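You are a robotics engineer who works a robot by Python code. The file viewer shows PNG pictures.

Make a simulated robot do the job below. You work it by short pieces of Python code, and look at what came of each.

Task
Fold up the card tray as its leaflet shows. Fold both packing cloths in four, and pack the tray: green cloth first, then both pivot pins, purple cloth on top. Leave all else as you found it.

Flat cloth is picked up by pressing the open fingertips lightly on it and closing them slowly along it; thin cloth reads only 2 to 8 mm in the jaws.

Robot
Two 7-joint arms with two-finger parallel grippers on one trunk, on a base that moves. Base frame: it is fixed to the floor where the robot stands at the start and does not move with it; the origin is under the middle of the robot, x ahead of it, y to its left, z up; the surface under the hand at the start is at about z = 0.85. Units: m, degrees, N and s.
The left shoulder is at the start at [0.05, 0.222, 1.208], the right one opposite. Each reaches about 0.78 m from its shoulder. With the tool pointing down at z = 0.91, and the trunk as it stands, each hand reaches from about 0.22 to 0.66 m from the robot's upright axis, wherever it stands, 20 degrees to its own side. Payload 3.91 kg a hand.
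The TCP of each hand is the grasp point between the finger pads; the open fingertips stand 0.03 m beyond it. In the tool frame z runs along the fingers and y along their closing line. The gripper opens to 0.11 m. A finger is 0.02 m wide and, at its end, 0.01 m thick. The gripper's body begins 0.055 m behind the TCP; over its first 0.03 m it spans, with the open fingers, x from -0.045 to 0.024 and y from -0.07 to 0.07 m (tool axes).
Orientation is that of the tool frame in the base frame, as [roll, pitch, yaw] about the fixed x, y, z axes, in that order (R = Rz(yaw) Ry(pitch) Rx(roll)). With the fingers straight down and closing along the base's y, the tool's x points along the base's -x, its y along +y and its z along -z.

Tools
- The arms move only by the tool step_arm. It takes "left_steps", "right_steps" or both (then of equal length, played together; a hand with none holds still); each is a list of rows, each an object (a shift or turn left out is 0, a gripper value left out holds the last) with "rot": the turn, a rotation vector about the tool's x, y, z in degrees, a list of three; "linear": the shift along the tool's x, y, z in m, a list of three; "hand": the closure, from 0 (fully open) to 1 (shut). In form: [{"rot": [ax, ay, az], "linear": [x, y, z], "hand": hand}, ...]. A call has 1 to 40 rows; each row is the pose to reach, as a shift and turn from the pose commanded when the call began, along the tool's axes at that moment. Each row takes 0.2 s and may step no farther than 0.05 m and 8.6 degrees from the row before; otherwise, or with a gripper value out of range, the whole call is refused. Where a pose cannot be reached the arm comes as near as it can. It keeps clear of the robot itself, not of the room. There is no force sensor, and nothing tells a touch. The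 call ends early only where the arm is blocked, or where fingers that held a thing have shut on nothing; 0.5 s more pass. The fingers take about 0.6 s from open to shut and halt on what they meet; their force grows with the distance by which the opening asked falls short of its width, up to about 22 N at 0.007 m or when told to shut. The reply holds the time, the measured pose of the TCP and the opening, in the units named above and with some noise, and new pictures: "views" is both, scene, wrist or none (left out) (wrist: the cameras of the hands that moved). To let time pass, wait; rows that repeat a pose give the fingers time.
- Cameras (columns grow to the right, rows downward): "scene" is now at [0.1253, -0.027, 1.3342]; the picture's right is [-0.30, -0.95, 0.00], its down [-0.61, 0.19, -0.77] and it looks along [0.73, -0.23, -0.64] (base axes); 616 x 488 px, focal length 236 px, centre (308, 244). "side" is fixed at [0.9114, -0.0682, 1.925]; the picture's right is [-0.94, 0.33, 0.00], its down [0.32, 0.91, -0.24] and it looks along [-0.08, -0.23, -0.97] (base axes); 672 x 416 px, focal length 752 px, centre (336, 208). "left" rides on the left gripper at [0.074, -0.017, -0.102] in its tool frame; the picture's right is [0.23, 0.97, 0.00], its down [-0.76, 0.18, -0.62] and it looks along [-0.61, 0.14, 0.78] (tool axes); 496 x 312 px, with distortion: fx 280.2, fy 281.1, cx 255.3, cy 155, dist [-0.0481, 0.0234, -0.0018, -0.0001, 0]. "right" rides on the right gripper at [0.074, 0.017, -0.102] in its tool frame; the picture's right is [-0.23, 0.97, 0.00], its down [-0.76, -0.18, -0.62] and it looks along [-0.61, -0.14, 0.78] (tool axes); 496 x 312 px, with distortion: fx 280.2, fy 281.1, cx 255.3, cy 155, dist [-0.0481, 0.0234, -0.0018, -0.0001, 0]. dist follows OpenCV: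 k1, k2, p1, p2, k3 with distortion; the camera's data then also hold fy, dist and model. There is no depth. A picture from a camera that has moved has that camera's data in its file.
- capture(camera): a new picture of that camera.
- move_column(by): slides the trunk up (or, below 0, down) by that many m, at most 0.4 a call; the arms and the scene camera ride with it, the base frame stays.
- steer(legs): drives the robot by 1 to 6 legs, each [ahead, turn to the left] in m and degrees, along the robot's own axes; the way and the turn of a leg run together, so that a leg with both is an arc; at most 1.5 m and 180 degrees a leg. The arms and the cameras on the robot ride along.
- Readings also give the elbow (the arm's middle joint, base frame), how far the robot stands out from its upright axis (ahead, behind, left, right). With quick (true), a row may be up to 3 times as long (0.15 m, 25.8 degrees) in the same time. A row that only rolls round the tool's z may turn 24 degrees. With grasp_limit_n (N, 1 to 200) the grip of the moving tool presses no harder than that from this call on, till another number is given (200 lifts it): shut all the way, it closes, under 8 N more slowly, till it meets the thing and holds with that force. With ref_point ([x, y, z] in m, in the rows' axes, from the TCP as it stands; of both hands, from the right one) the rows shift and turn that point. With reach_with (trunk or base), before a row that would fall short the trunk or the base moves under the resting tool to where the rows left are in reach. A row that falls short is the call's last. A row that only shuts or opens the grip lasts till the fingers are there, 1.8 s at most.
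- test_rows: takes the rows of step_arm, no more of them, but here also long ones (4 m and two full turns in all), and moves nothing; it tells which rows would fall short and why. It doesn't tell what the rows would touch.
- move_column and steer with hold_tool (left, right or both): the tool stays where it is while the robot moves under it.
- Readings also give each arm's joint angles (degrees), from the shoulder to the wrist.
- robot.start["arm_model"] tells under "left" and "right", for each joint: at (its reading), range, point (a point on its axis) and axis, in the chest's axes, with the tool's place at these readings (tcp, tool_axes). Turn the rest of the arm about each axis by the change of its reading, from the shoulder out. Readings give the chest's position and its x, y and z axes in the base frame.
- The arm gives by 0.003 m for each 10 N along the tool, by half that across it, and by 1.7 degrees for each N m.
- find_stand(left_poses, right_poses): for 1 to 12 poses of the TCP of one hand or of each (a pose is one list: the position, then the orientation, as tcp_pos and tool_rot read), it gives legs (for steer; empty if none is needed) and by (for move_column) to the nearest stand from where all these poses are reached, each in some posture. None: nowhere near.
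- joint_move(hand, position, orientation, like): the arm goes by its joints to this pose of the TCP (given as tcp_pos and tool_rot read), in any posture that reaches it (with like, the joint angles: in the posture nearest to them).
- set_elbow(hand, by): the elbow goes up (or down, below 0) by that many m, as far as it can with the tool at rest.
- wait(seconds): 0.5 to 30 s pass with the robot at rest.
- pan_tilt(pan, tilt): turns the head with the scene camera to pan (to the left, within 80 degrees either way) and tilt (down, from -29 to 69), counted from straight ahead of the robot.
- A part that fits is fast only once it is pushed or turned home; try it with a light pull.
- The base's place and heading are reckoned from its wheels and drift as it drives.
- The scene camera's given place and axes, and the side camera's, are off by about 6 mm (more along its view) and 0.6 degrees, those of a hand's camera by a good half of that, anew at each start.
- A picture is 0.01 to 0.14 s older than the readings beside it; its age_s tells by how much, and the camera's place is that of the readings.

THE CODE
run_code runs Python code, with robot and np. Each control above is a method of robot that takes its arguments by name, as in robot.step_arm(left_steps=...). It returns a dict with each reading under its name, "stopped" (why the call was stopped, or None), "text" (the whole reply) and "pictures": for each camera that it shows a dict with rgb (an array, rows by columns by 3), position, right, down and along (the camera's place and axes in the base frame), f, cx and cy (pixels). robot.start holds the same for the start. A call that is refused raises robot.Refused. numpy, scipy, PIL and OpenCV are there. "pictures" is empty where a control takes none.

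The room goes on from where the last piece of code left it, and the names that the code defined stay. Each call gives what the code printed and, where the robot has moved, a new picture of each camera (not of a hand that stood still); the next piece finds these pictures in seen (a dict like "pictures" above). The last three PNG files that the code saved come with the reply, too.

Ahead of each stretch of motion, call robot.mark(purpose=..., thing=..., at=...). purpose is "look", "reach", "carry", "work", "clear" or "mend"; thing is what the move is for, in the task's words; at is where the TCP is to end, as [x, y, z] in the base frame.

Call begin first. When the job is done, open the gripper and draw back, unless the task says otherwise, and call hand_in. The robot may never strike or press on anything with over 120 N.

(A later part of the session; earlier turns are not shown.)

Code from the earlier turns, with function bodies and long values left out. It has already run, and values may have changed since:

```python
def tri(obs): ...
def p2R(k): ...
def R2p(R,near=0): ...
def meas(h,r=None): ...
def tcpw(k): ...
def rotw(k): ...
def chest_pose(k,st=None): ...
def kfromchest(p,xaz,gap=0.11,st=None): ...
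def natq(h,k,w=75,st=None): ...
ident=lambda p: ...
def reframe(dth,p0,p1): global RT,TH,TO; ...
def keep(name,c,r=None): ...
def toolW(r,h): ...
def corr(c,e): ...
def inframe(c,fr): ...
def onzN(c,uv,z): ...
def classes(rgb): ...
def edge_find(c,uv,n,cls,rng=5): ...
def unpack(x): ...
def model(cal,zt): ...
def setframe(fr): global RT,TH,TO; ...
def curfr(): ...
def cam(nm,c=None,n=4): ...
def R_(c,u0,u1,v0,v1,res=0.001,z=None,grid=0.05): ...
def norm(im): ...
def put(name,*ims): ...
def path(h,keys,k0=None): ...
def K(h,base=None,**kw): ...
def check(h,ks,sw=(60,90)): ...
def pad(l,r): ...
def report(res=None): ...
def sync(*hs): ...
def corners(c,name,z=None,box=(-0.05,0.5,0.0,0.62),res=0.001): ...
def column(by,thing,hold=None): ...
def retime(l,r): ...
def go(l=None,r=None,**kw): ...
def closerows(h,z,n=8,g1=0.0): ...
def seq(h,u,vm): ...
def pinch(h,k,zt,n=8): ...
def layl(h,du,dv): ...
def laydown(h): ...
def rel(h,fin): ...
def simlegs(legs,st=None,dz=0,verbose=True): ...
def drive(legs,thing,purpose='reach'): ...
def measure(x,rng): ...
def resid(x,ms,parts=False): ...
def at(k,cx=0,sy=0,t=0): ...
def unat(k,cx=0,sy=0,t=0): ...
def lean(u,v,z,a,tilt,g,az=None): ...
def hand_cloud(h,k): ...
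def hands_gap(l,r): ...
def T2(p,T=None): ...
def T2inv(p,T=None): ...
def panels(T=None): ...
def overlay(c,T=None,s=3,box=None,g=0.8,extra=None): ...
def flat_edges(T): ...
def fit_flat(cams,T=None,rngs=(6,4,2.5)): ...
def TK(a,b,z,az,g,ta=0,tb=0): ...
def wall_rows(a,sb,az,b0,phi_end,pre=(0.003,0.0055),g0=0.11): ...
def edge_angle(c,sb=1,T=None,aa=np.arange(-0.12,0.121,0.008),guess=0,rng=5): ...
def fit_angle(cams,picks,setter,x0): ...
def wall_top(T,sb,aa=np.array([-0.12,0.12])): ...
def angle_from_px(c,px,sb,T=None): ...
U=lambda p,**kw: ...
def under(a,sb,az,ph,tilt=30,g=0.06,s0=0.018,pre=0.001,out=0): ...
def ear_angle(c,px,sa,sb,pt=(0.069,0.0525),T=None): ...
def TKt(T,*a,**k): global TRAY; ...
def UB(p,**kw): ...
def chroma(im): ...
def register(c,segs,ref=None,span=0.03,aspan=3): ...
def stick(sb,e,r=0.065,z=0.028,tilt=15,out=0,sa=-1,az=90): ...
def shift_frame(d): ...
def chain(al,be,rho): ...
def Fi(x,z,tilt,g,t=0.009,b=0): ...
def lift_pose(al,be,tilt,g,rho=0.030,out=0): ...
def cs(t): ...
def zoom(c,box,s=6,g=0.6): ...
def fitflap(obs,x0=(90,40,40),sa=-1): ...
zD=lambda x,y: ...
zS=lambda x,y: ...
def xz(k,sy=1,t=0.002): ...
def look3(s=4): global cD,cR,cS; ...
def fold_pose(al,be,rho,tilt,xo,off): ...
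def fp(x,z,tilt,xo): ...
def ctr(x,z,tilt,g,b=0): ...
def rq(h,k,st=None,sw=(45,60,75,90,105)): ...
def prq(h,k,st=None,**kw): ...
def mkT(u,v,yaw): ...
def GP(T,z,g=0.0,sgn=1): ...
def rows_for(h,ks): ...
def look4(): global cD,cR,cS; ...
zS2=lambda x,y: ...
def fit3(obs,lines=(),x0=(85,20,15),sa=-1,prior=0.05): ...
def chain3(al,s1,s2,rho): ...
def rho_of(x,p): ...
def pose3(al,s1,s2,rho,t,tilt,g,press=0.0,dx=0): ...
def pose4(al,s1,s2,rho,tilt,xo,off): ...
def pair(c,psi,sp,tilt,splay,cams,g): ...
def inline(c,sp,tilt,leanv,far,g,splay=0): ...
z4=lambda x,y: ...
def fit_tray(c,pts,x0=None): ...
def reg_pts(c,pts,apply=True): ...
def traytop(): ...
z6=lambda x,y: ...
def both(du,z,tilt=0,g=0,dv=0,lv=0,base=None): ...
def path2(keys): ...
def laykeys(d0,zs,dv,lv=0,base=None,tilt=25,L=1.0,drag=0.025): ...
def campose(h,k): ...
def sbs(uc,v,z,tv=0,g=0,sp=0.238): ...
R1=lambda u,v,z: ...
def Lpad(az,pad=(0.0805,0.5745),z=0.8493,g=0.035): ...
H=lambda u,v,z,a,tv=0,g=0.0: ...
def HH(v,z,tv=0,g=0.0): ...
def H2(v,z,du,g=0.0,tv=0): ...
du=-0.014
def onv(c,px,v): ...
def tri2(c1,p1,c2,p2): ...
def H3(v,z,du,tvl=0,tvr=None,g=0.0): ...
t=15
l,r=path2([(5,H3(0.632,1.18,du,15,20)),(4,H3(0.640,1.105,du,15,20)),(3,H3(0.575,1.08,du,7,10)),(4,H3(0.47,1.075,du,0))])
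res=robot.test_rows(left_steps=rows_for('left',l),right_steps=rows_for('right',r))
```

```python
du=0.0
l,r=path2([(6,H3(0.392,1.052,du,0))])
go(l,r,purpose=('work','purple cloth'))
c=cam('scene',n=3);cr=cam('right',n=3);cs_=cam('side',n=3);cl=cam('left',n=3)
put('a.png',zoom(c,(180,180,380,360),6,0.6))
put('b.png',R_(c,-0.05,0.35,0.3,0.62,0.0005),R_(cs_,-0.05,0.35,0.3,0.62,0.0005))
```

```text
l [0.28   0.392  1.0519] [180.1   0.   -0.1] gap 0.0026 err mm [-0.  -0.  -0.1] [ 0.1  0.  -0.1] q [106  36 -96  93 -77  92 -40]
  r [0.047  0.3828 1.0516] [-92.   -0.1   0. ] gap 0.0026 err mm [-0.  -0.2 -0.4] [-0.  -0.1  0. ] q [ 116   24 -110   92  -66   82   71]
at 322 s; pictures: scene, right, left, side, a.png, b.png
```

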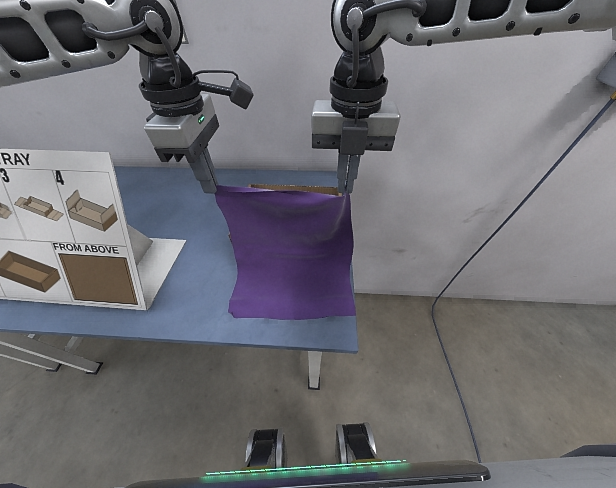

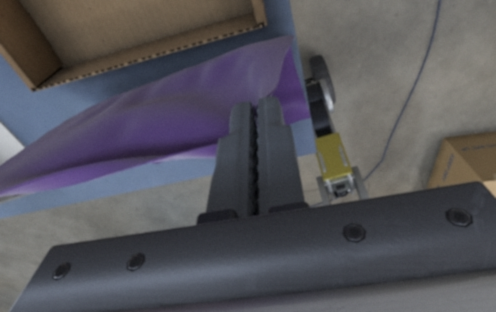

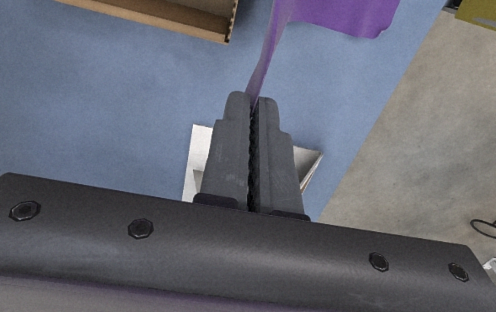

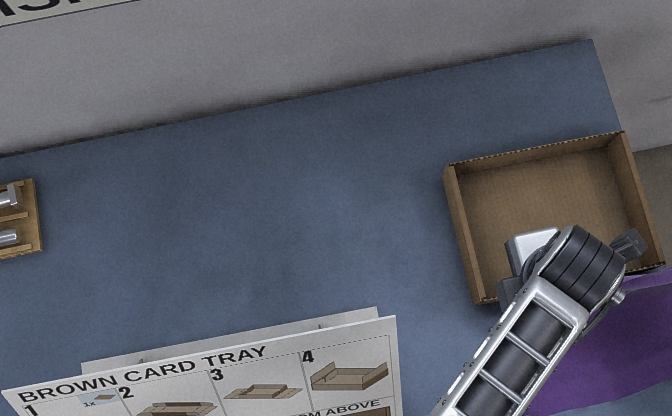

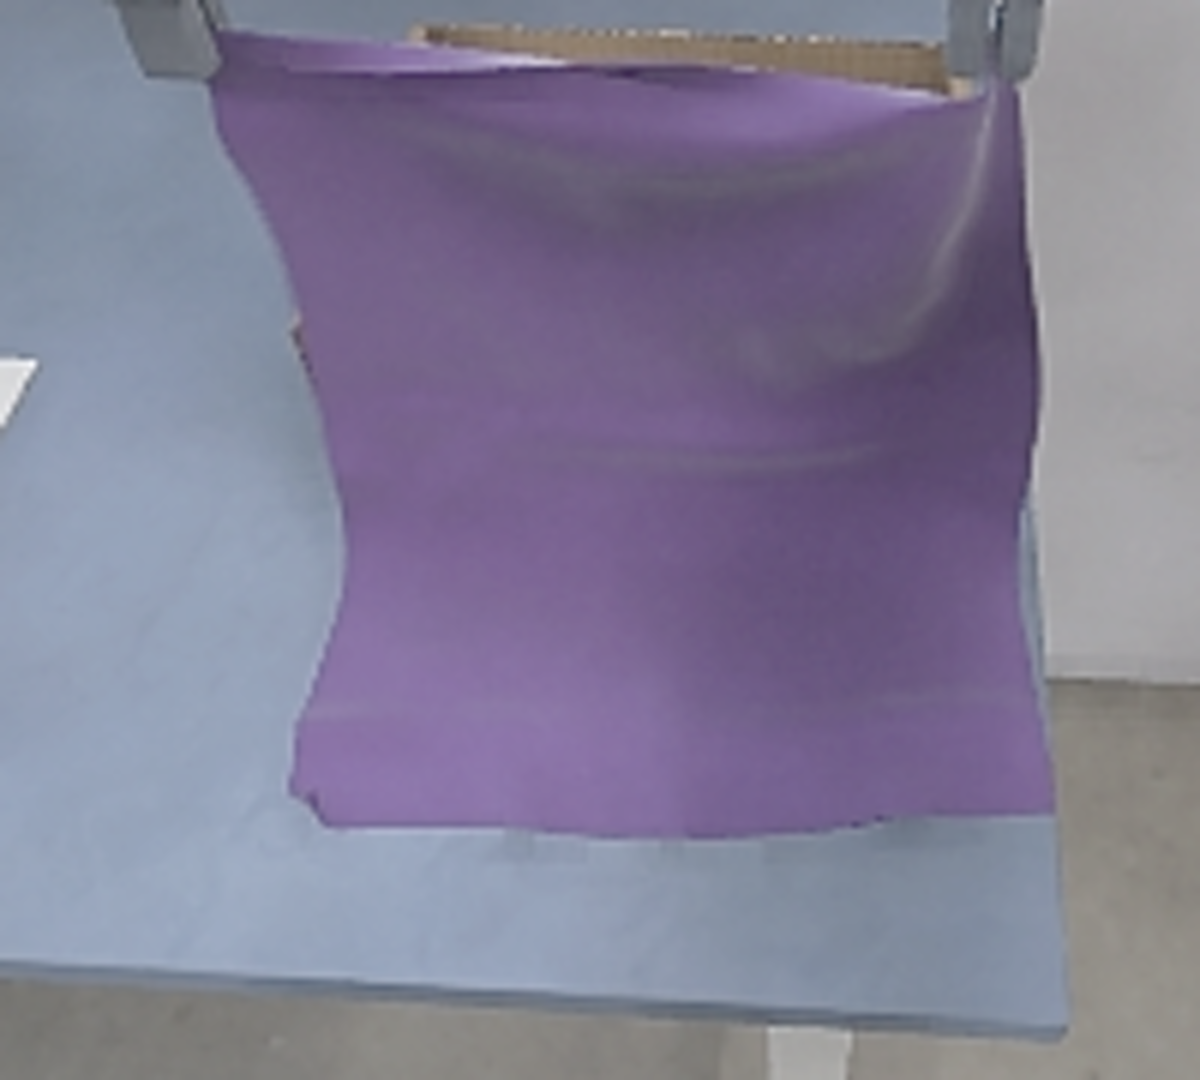

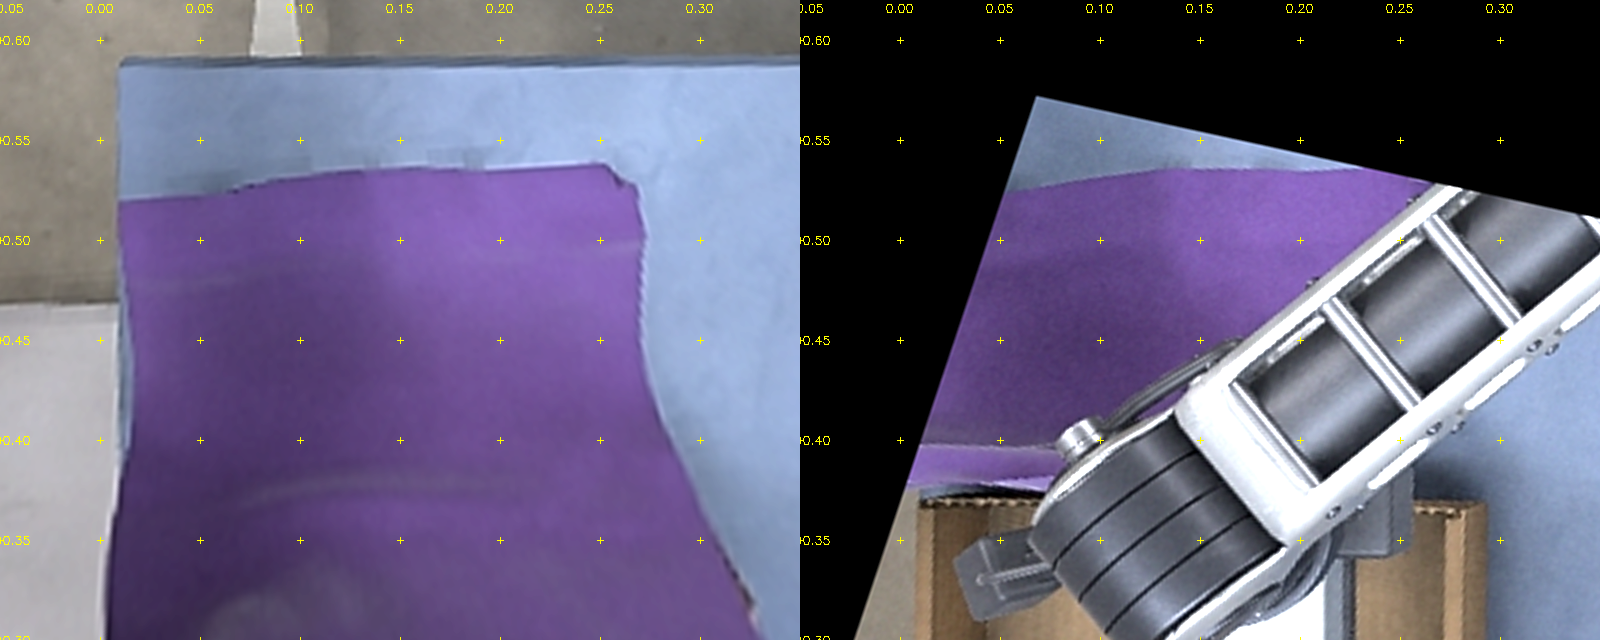

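```python
du=-0.008
l,r=path2([(3,H3(0.390,0.995,du,0)),(3,H3(0.403,0.958,du,-2,0)),(3,H3(0.44,0.925,du,-5,0)),(3,H3(0.475,0.893,du,-8,0)),(2,H3(0.492,0.872,du,-8,0))])
go(l,r,purpose=('work','purple cloth'))
c=cam('scene',n=4);cr=cam('right',n=3);cs_=cam('side',n=3);cl=cam('left',n=3)
put('a.png',zoom(c,(200,240,380,350),7,0.6))
put('b.png',R_(c,-0.05,0.35,0.3,0.62,0.0005),R_(cs_,-0.05,0.35,0.3,0.62,0.0005))
put('c.png',R_(cl,0.14,0.32,0.34,0.58,0.0003,0.853,0.02),R_(cr,-0.04,0.18,0.34,0.58,0.0003,0.853,0.02))
```

```text
l [0.2721 0.4923 0.8719] [180.   -0.1  -8.1] gap 0.0026 err mm [ 0.1  0.3 -0.1] [-0.  -0.1 -0.1] q [  88   47 -110  124 -111   71  -15]
  r [0.0388 0.4832 0.8719] [-92.  -0.   0.] gap 0.0026 err mm [-0.2  0.2 -0.1] [-0. -0.  0.] q [ 102   23 -124  115  -91   59   97]
at 325 s; pictures: scene, right, left, side, a.png, b.png, c.png
```

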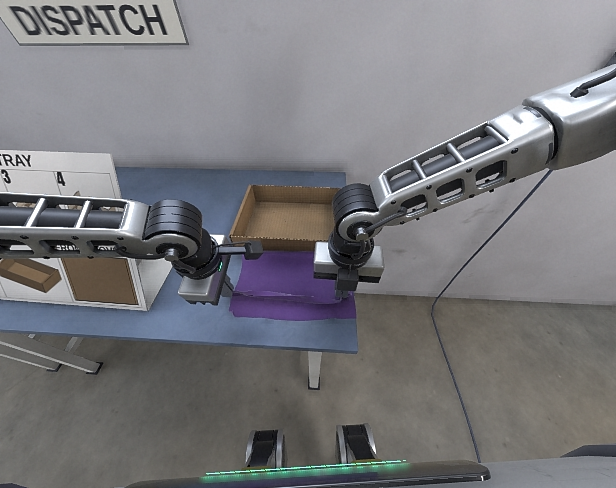

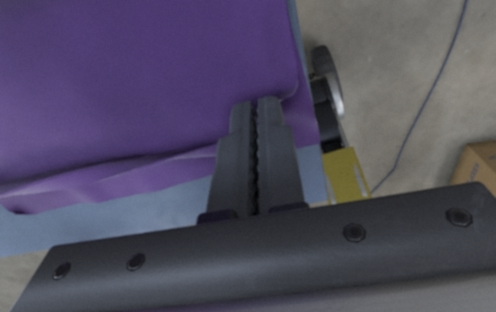

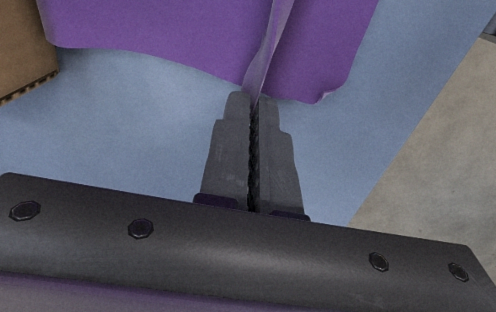

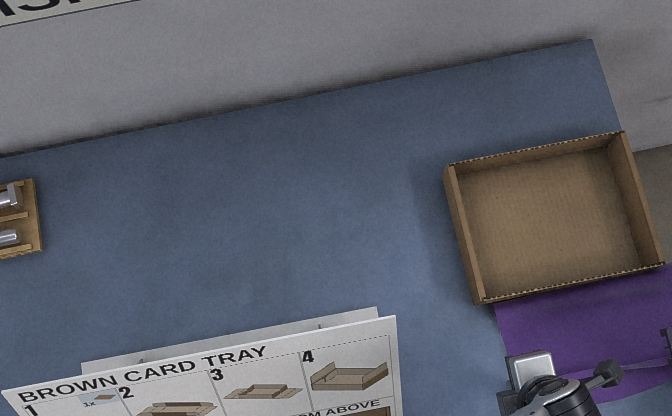

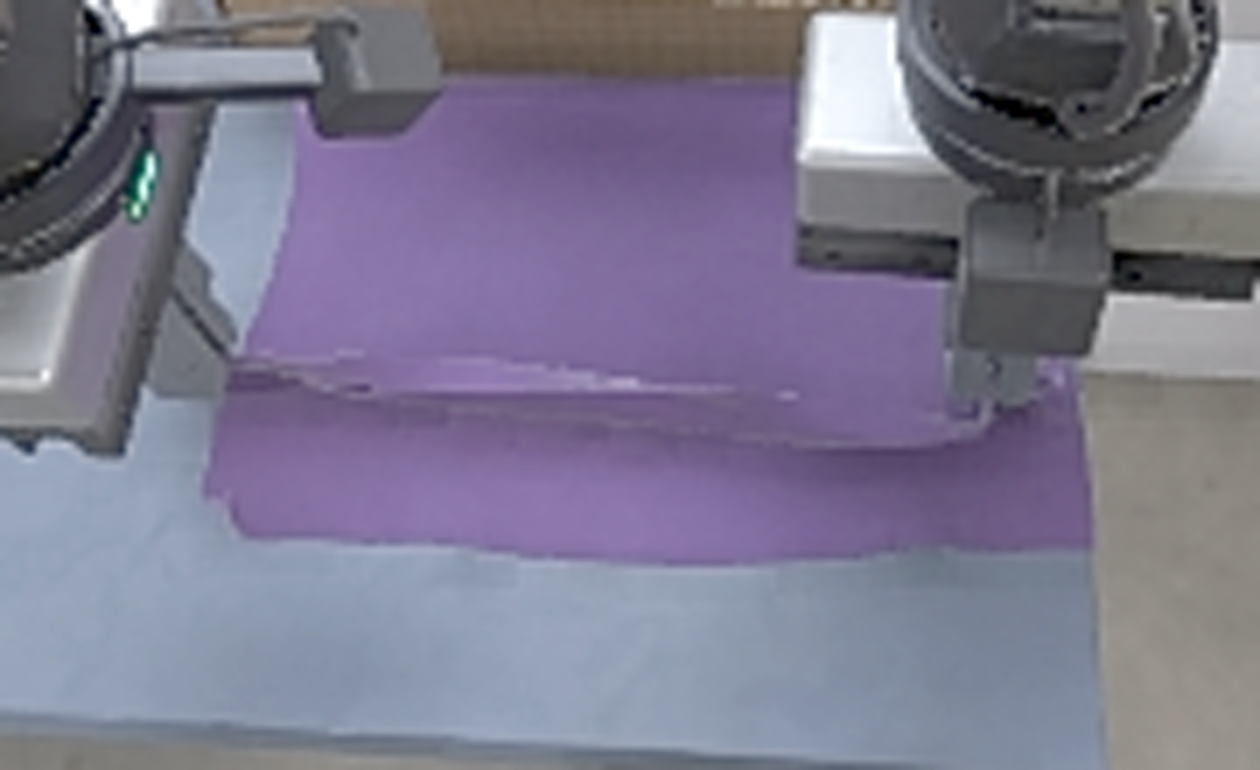

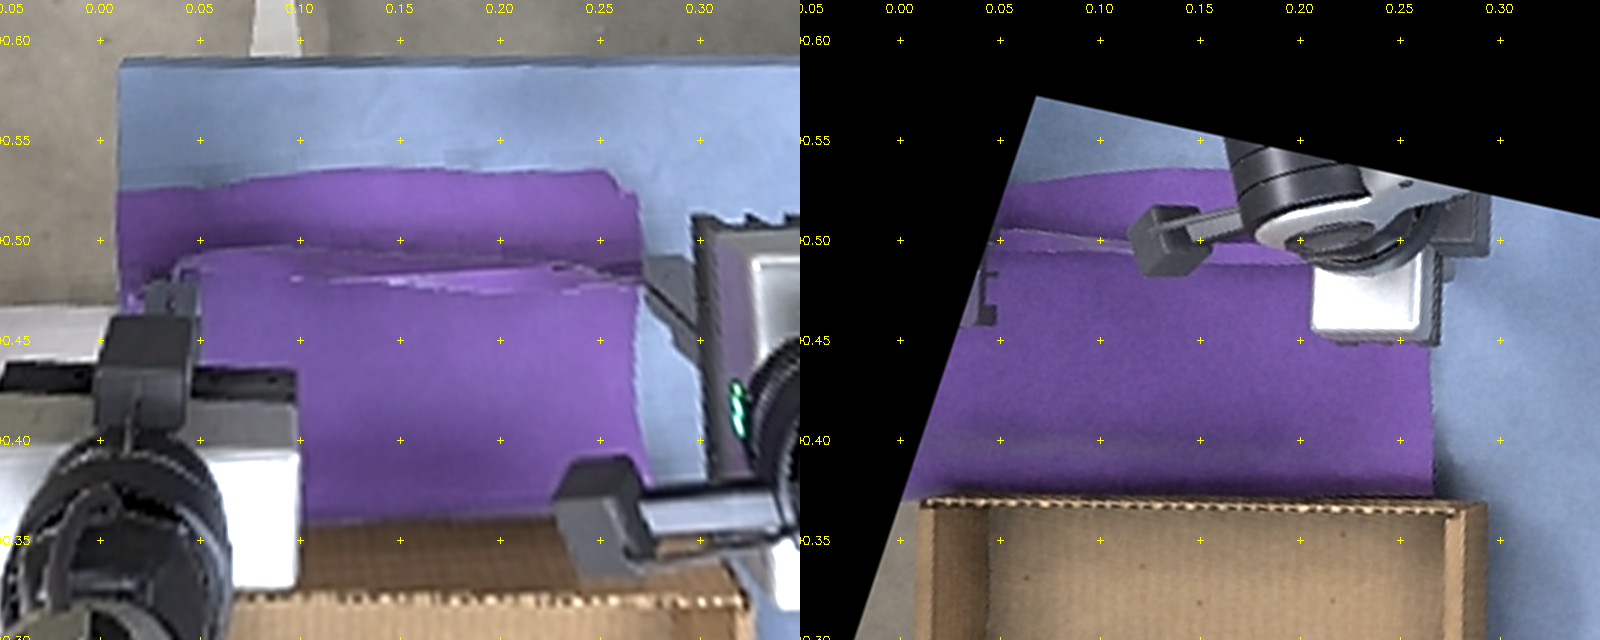

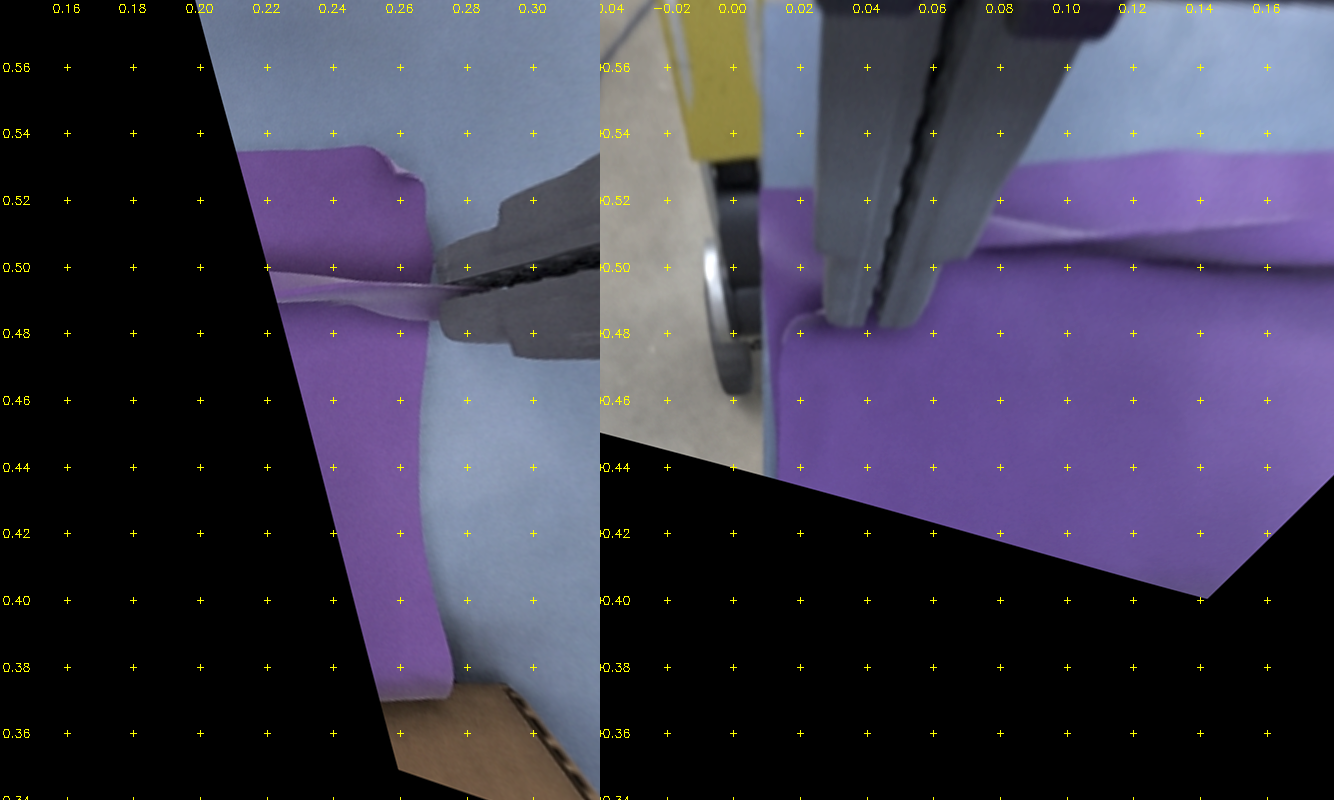

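```python
l,r=path2([(3,(H(0.268,0.511,0.857,180,-8,0),H(0.036,0.499,0.857,-92,0,0)))])
go(l,r,purpose=('work','purple cloth'))
c=cam('scene',n=4);cr=cam('right',n=3);cs_=cam('side',n=3);cl=cam('left',n=3)
put('a.png',zoom(c,(200,240,380,350),7,0.6))
put('b.png',R_(c,-0.05,0.35,0.3,0.62,0.0005),R_(cs_,-0.05,0.35,0.3,0.62,0.0005))
put('c.png',zoom(cl,(140,0,400,160),3,0.7),zoom(cr,(100,40,360,200),3,0.7))
```

```text
l [0.2678 0.5112 0.8568] [180.   -0.1  -8.1] gap 0.0026 err mm [-0.2  0.2 -0.2] [-0.  -0.1 -0.1] q [  87   46 -112  127 -115   70  -10]
  r [0.0359 0.4992 0.857 ] [-92.   -0.1   0. ] gap 0.0026 err mm [-0.1  0.2  0. ] [-0.  -0.1  0. ] q [ 102   22 -126  117  -94   57  101]
at 326 s; pictures: scene, right, left, side, a.png, b.png, c.png
```

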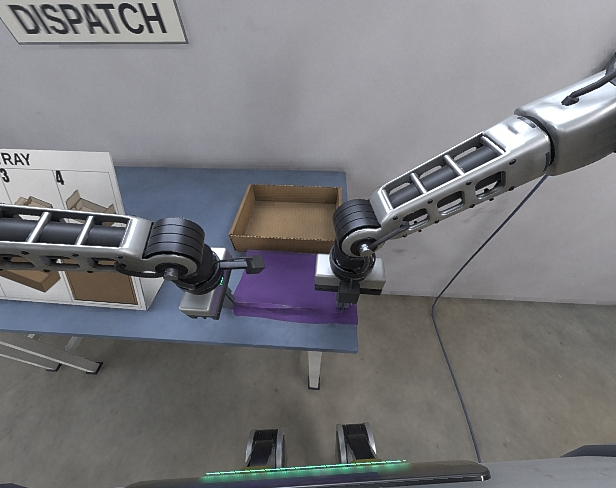

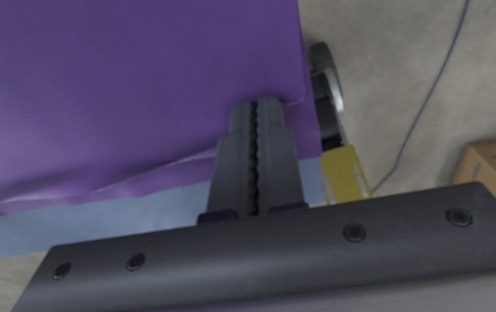

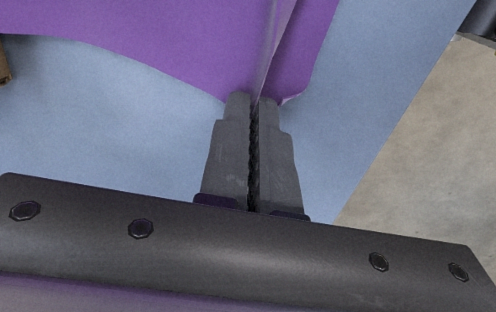

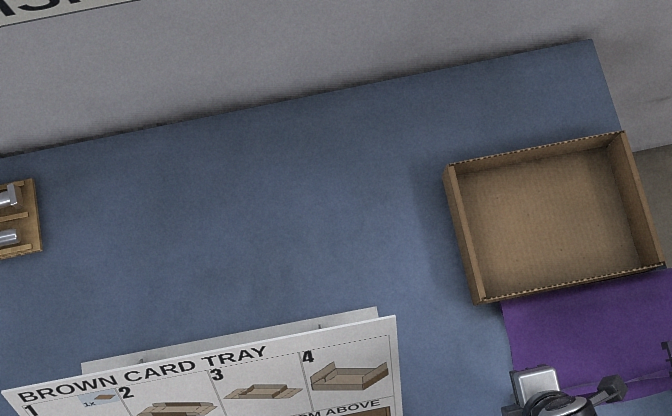

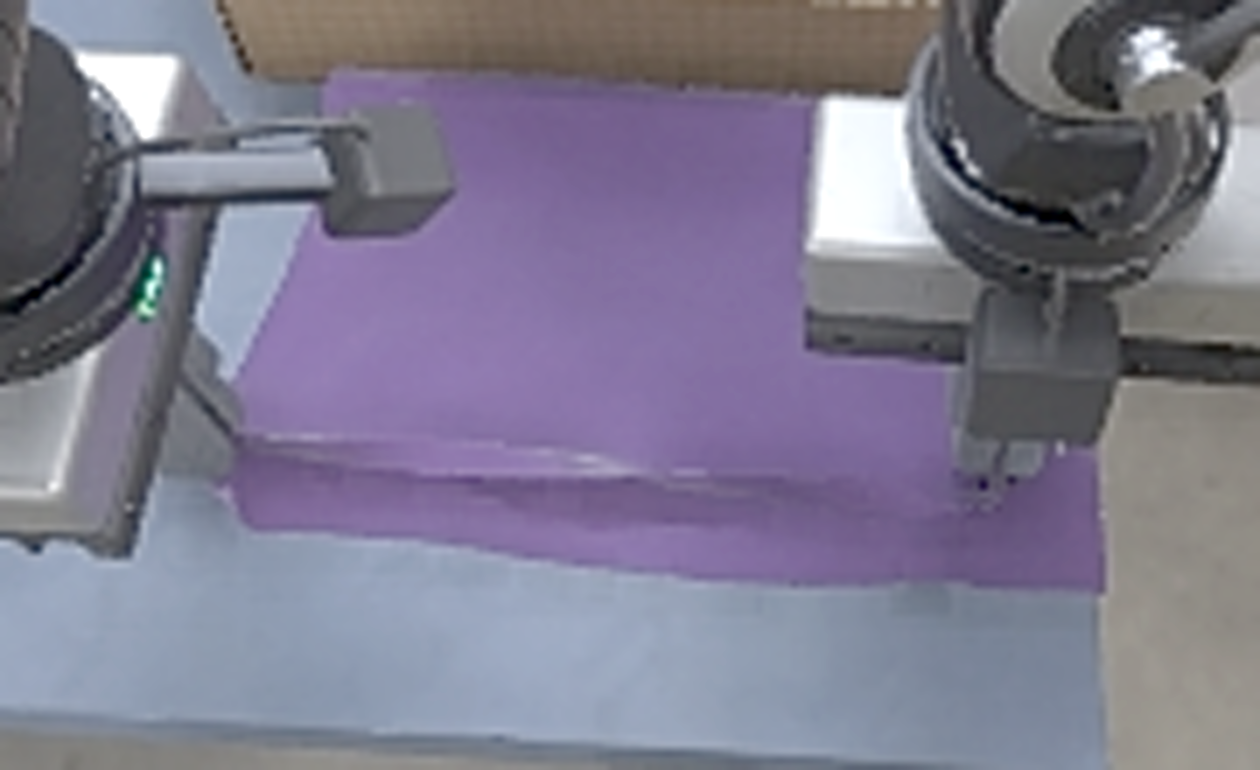

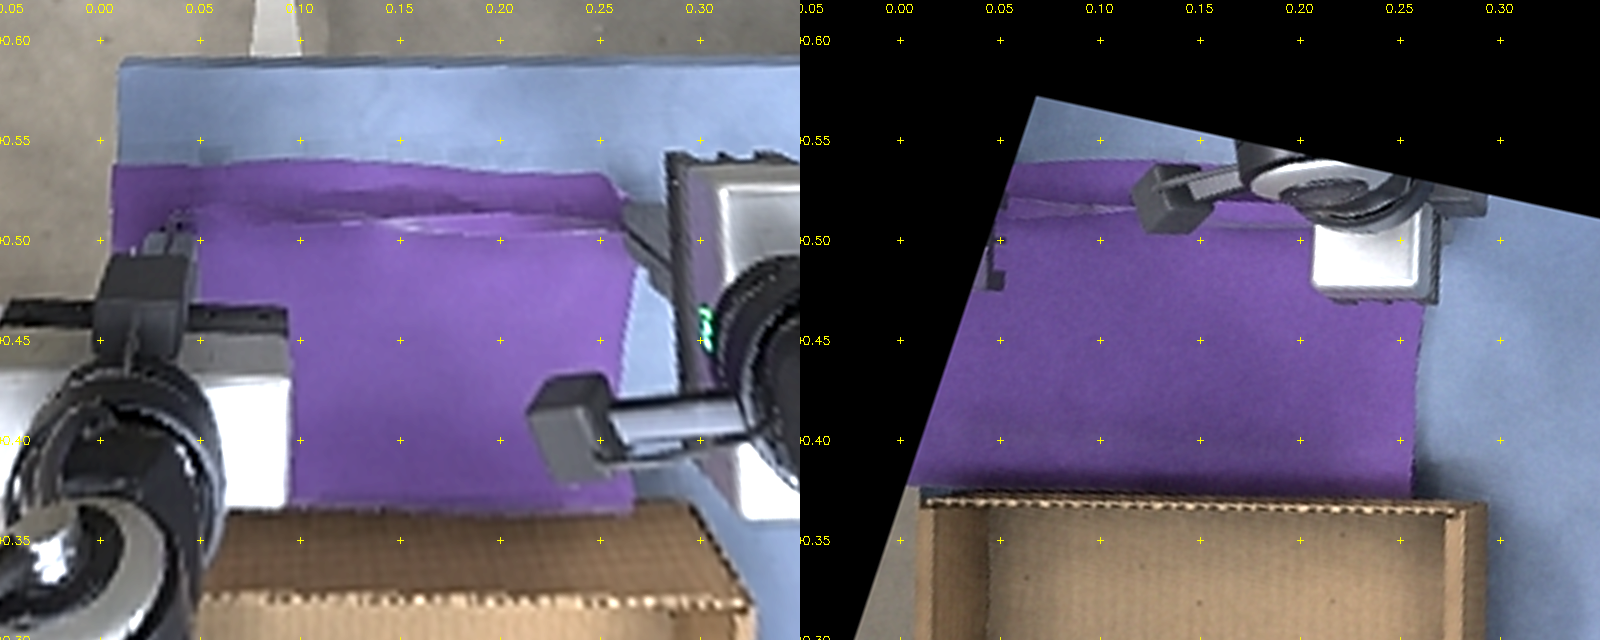

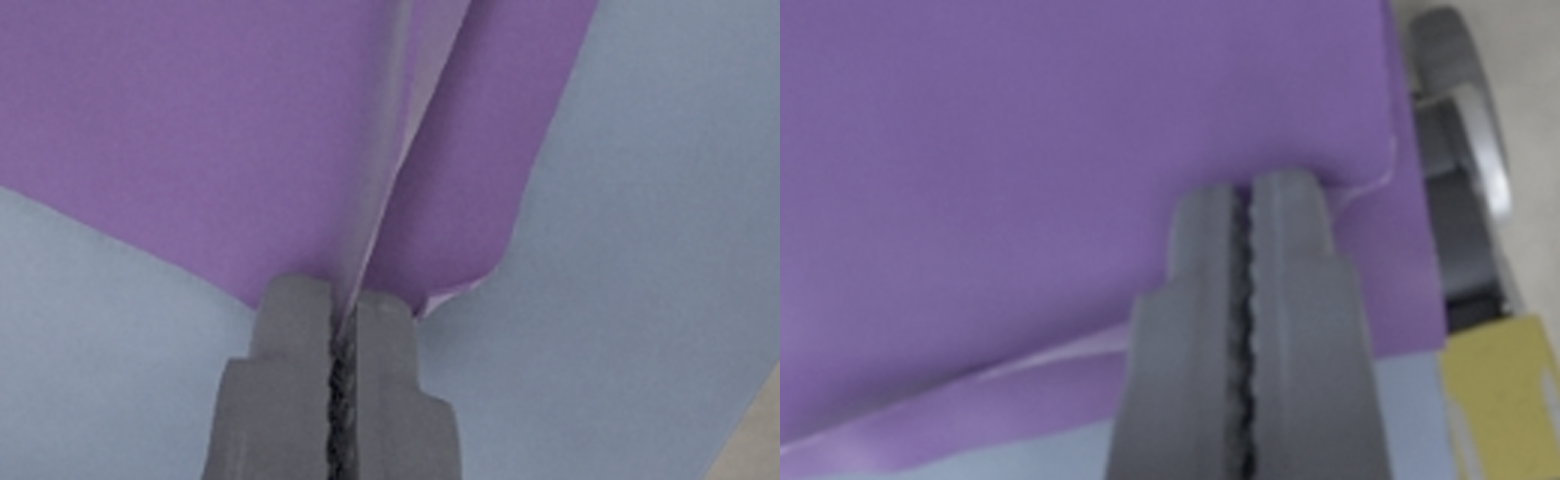

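```python
l,r=path2([(3,(H(0.268,0.522,0.858,180,-6,0.026),H(0.035,0.507,0.858,-92,0,0.026))),
           (3,(H(0.272,0.535,0.90,172,-3,0.04),H(0.030,0.51,0.90,-92,0,0.04))),
           (7,(H(0.30,0.535,0.955,120,0,0.045),H(0.0,0.44,0.955,-90,0,0.045)))])
print(hands_gap(l,r),check('left',l),check('right',r))
go(l,r,purpose=('clear','purple cloth'))
c=cam('scene',n=6);cr=cam('right',n=3);cs_=cam('side',n=3);cl=cam('left',n=3)
put('a.png',zoom(c,(200,230,380,350),7,0.6))
put('b.png',R_(c,-0.05,0.35,0.3,0.62,0.0005,0.853),R_(cs_,-0.05,0.35,0.3,0.62,0.0005,0.853))
put('c.png',zoom(cl,(0,0,496,312),2,0.7),zoom(cr,(0,0,496,312),2,0.7))
```

```text
0.05703102303764558 left: stand 0.124 wall 0.470 chest 0.118 jointmargin 13 step 0.018/10.2 n=13 right: stand 0.316 wall 0.357 chest 0.138 jointmargin 21 step 0.018/0.4 n=13
  l [0.2997 0.535  0.9547] [119.9   0.    0. ] gap 0.0454 err mm [-0.3  0.  -0.3] [-0.1  0.   0. ] q [ 102   55 -106  130  -89   81  -82]
  r [-0.0002  0.44    0.9549] [-90.1   0.1  -0. ] gap 0.0454 err mm [-0.2  0.  -0.1] [-0.1  0.1 -0. ] q [ 113   33 -120  113  -78   68   79]
at 330 s; pictures: scene, right, left, side, a.png, b.png, c.png
```

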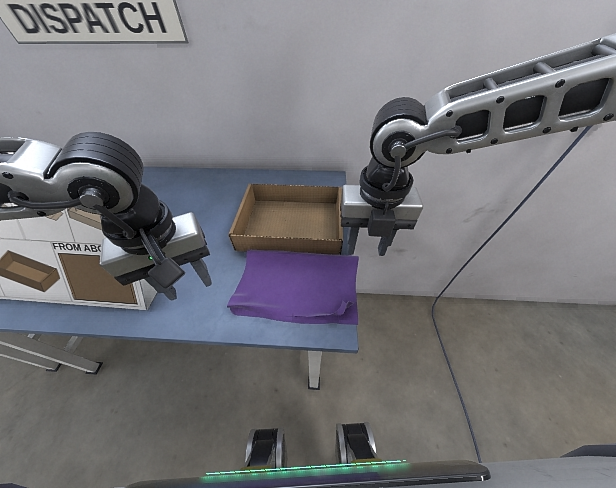

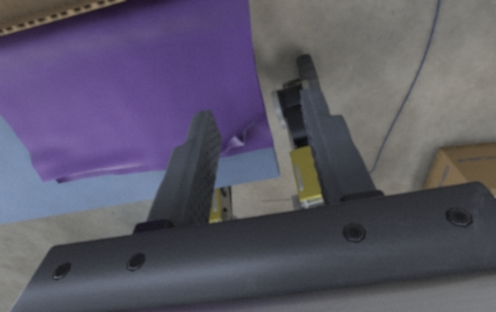

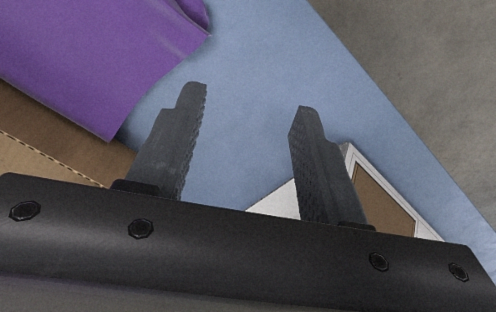

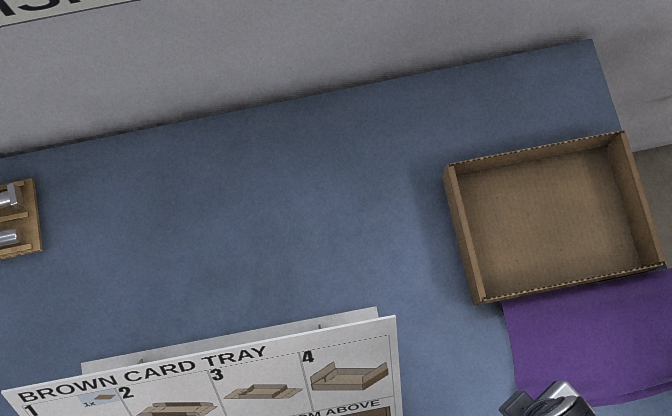

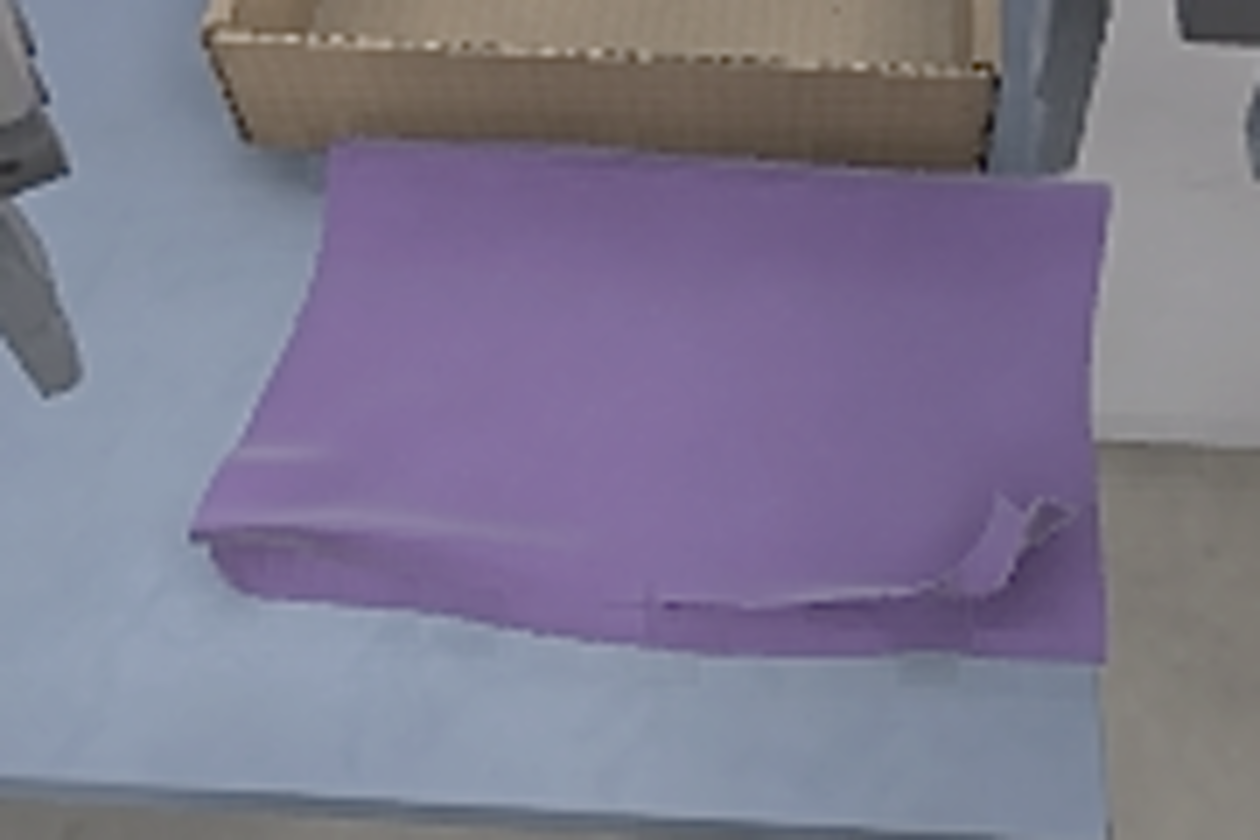

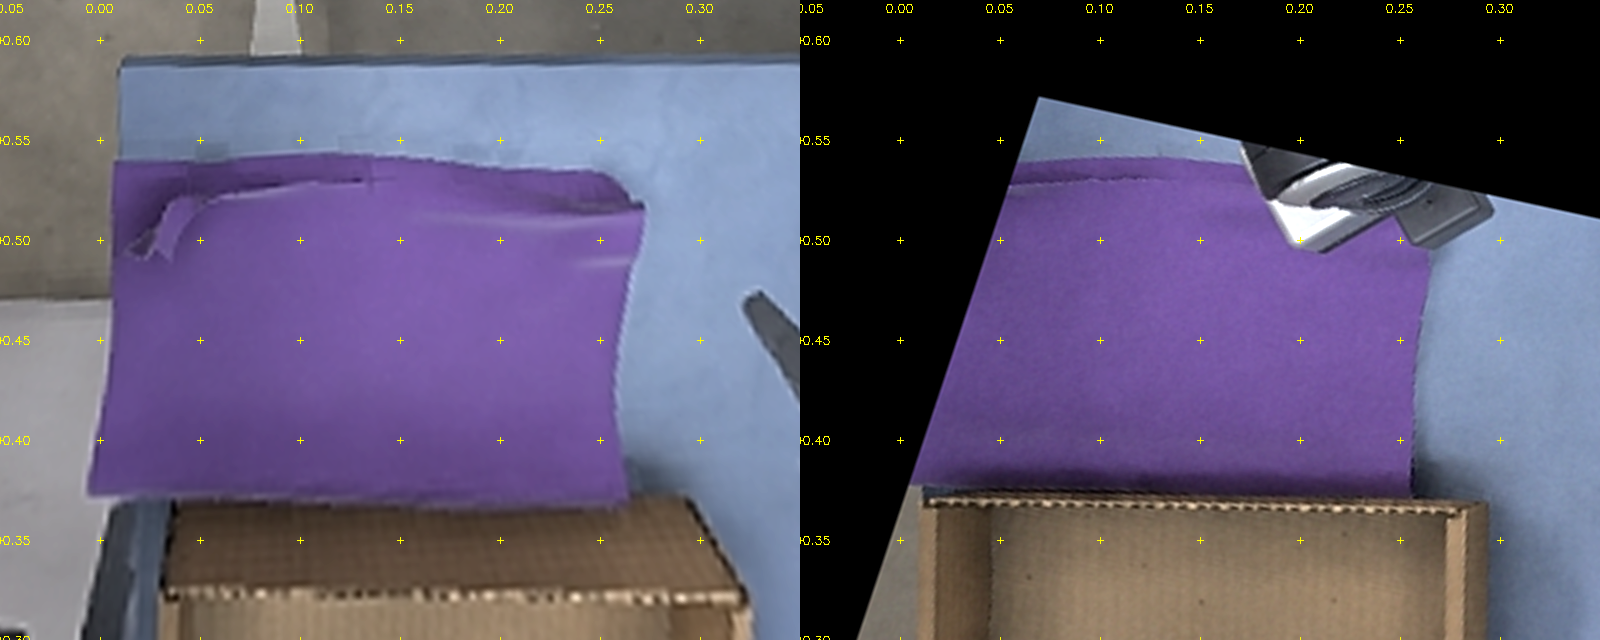

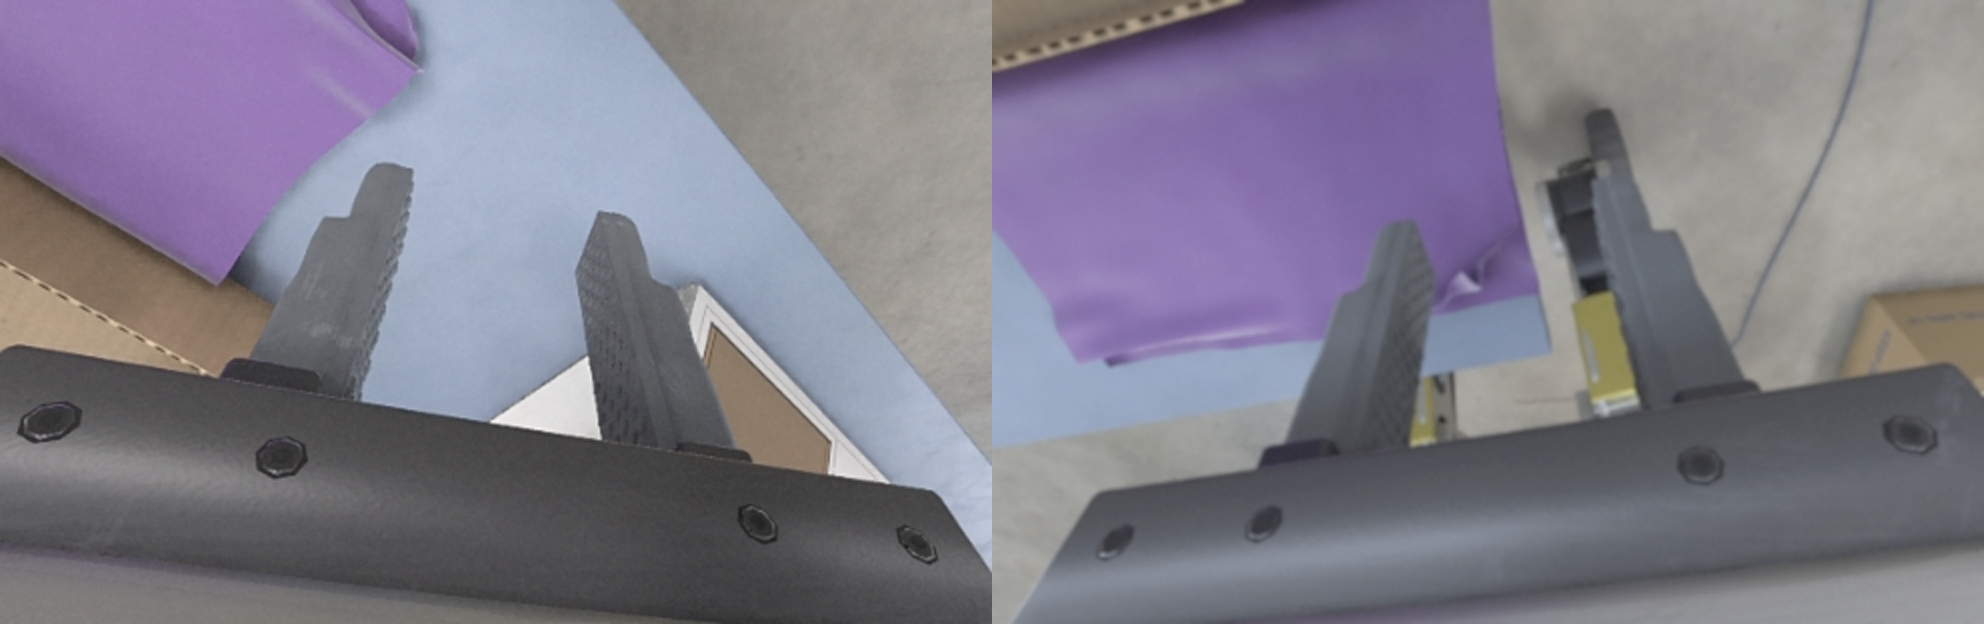

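```python
cr=cam('right',n=10);c=cam('scene',n=12)
put('a.png',zoom(cr,(195,85,295,185),9,0.8))
put('b.png',zoom(c,(315,285,365,330),20,0.7))
```

```text
at 330 s; pictures: a.png, b.png
```

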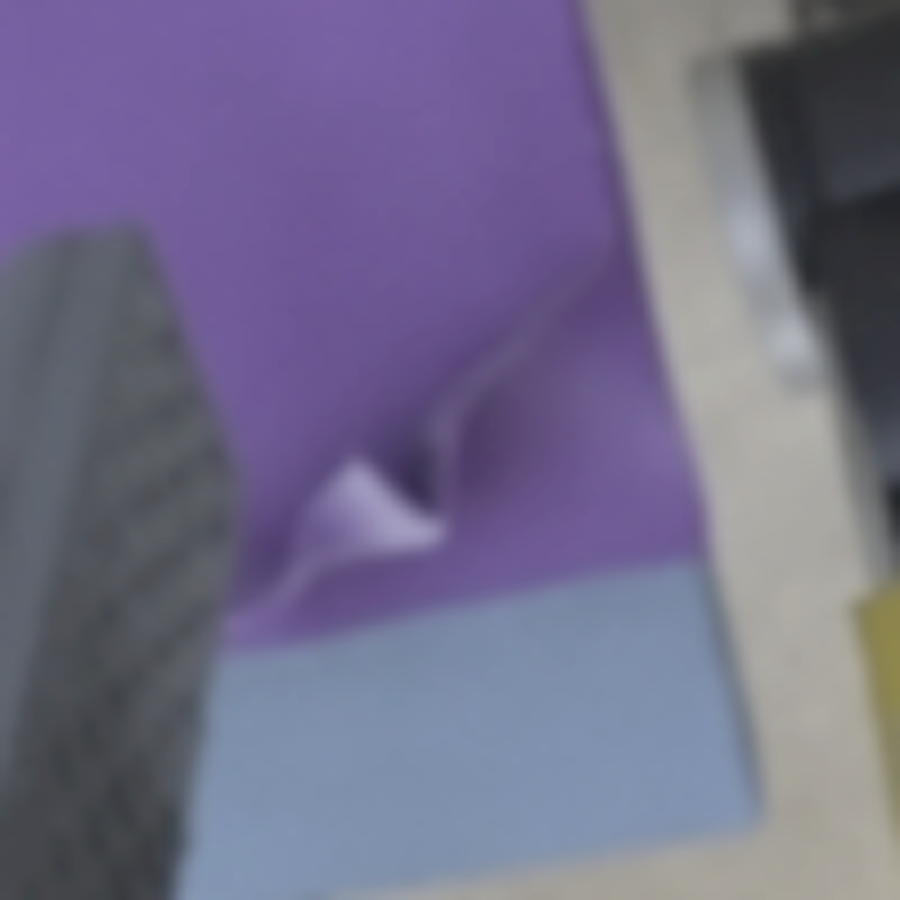

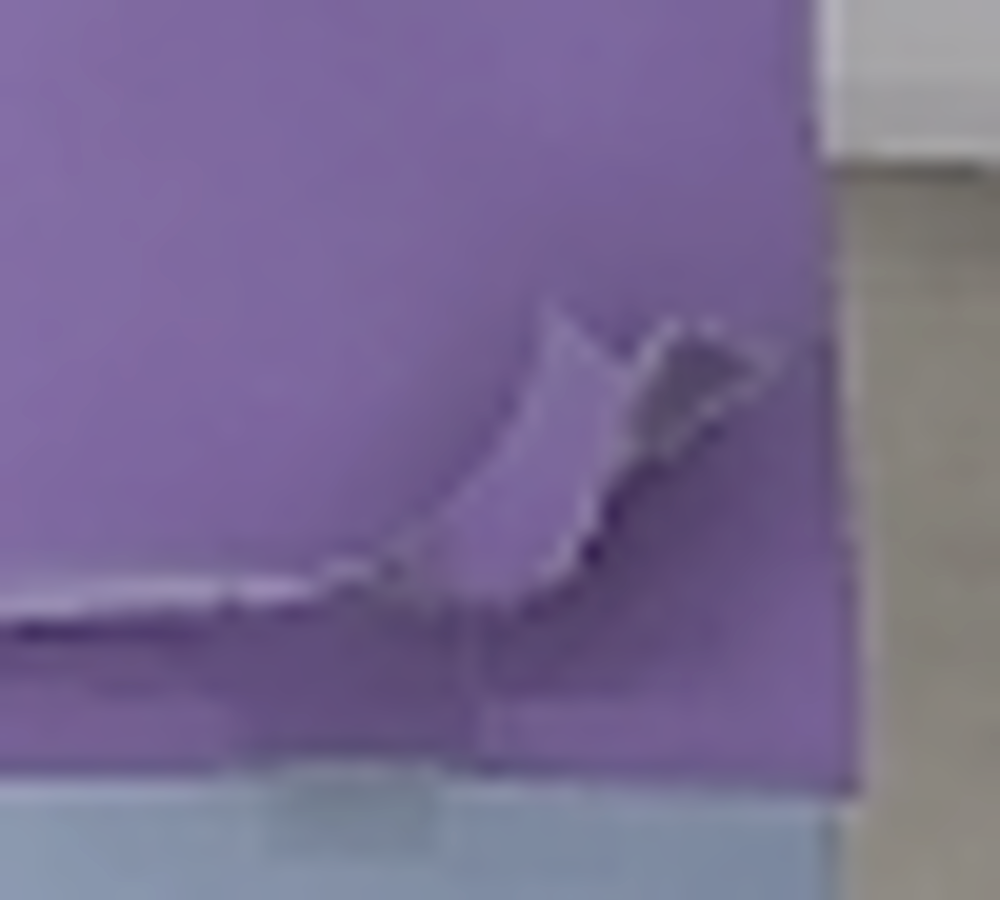

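```python
print(tri([(c,342.5,300.3),(cr,234.4,136.1)]))
print(tri([(c,346,303.7),(cr,244,144)]))
print(tri([(c,349,301.5),(cr,244,131)]))
print(tri([(c,358,324.8),(cr,273,147)]))
print(corners(c,'purple',0.853))
```

```text
(array([0.036 , 0.5016, 0.8744]), [array([0.4, 0.1]), array([-0.9, -0. ])])
(array([0.0295, 0.51  , 0.8774]), [array([0.5, 0.2]), array([-1.2, -0. ])])
(array([0.0248, 0.5011, 0.871 ]), [array([-0.7, -0.2]), array([1.5, 0.1])])
(array([0.0058, 0.5397, 0.8511]), [array([-0.1, -0. ]), array([0.2, 0. ])])
[[-0.004  0.375]
 [ 0.262  0.369]
 [ 0.269  0.516]
 [ 0.008  0.538]]
at 330 s; pictures: none, as the robot has not moved
```

```python
l=path('left',[(5,H(0.240,0.508,0.885,92,0,0.045)),(2,H(0.232,0.503,0.8515,92,0,0.045)),(6,H(0.232,0.503,0.8515,92,0,0.045)),(3,H(0.225,0.51,0.895,92,0,0.045))])
r=path('right',[(5,H(0.050,0.468,0.885,-88,0,0.012)),(2,H(0.052,0.476,0.858,-88,0,0.010)),(4,H(0.028,0.520,0.856,-88,0,0.010)),(2,H(0.026,0.523,0.8512,-88,0,0.010)),(3,H(0.025,0.505,0.895,-88,0,0.02))])
print(hands_gap(l,r),check('left',l),check('right',r))
go(l,r,purpose=('mend','purple cloth','r'))
c=cam('scene',n=6);cr=cam('right',n=3);cs_=cam('side',n=3);cl=cam('left',n=3)
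put('a.png',zoom(c,(200,230,380,350),7,0.6))
put('c.png',zoom(cl,(0,0,496,312),2,0.7),zoom(cr,(0,0,496,312),2,0.7))
```

```text
0.041347830903179415 left: stand 0.110 wall 0.478 chest 0.118 jointmargin 14 step 0.025/8.3 n=16 right: stand 0.299 wall 0.359 chest 0.127 jointmargin 21 step 0.024/0.6 n=16
  l [0.225  0.5099 0.8945] [92.  -0.1 -0.2] gap 0.0454 err mm [-0.  -0.1 -0.5] [-0.  -0.1 -0.2] q [  93   37 -108  121  -97   75 -100]
  r [0.0245 0.5053 0.8951] [-88.2   0.    0. ] gap 0.0205 err mm [-0.5  0.3  0.1] [-0.2  0.   0. ] q [ 108   26 -124  122  -89   59   96]
at 334 s; pictures: scene, right, left, side, a.png, c.png
```

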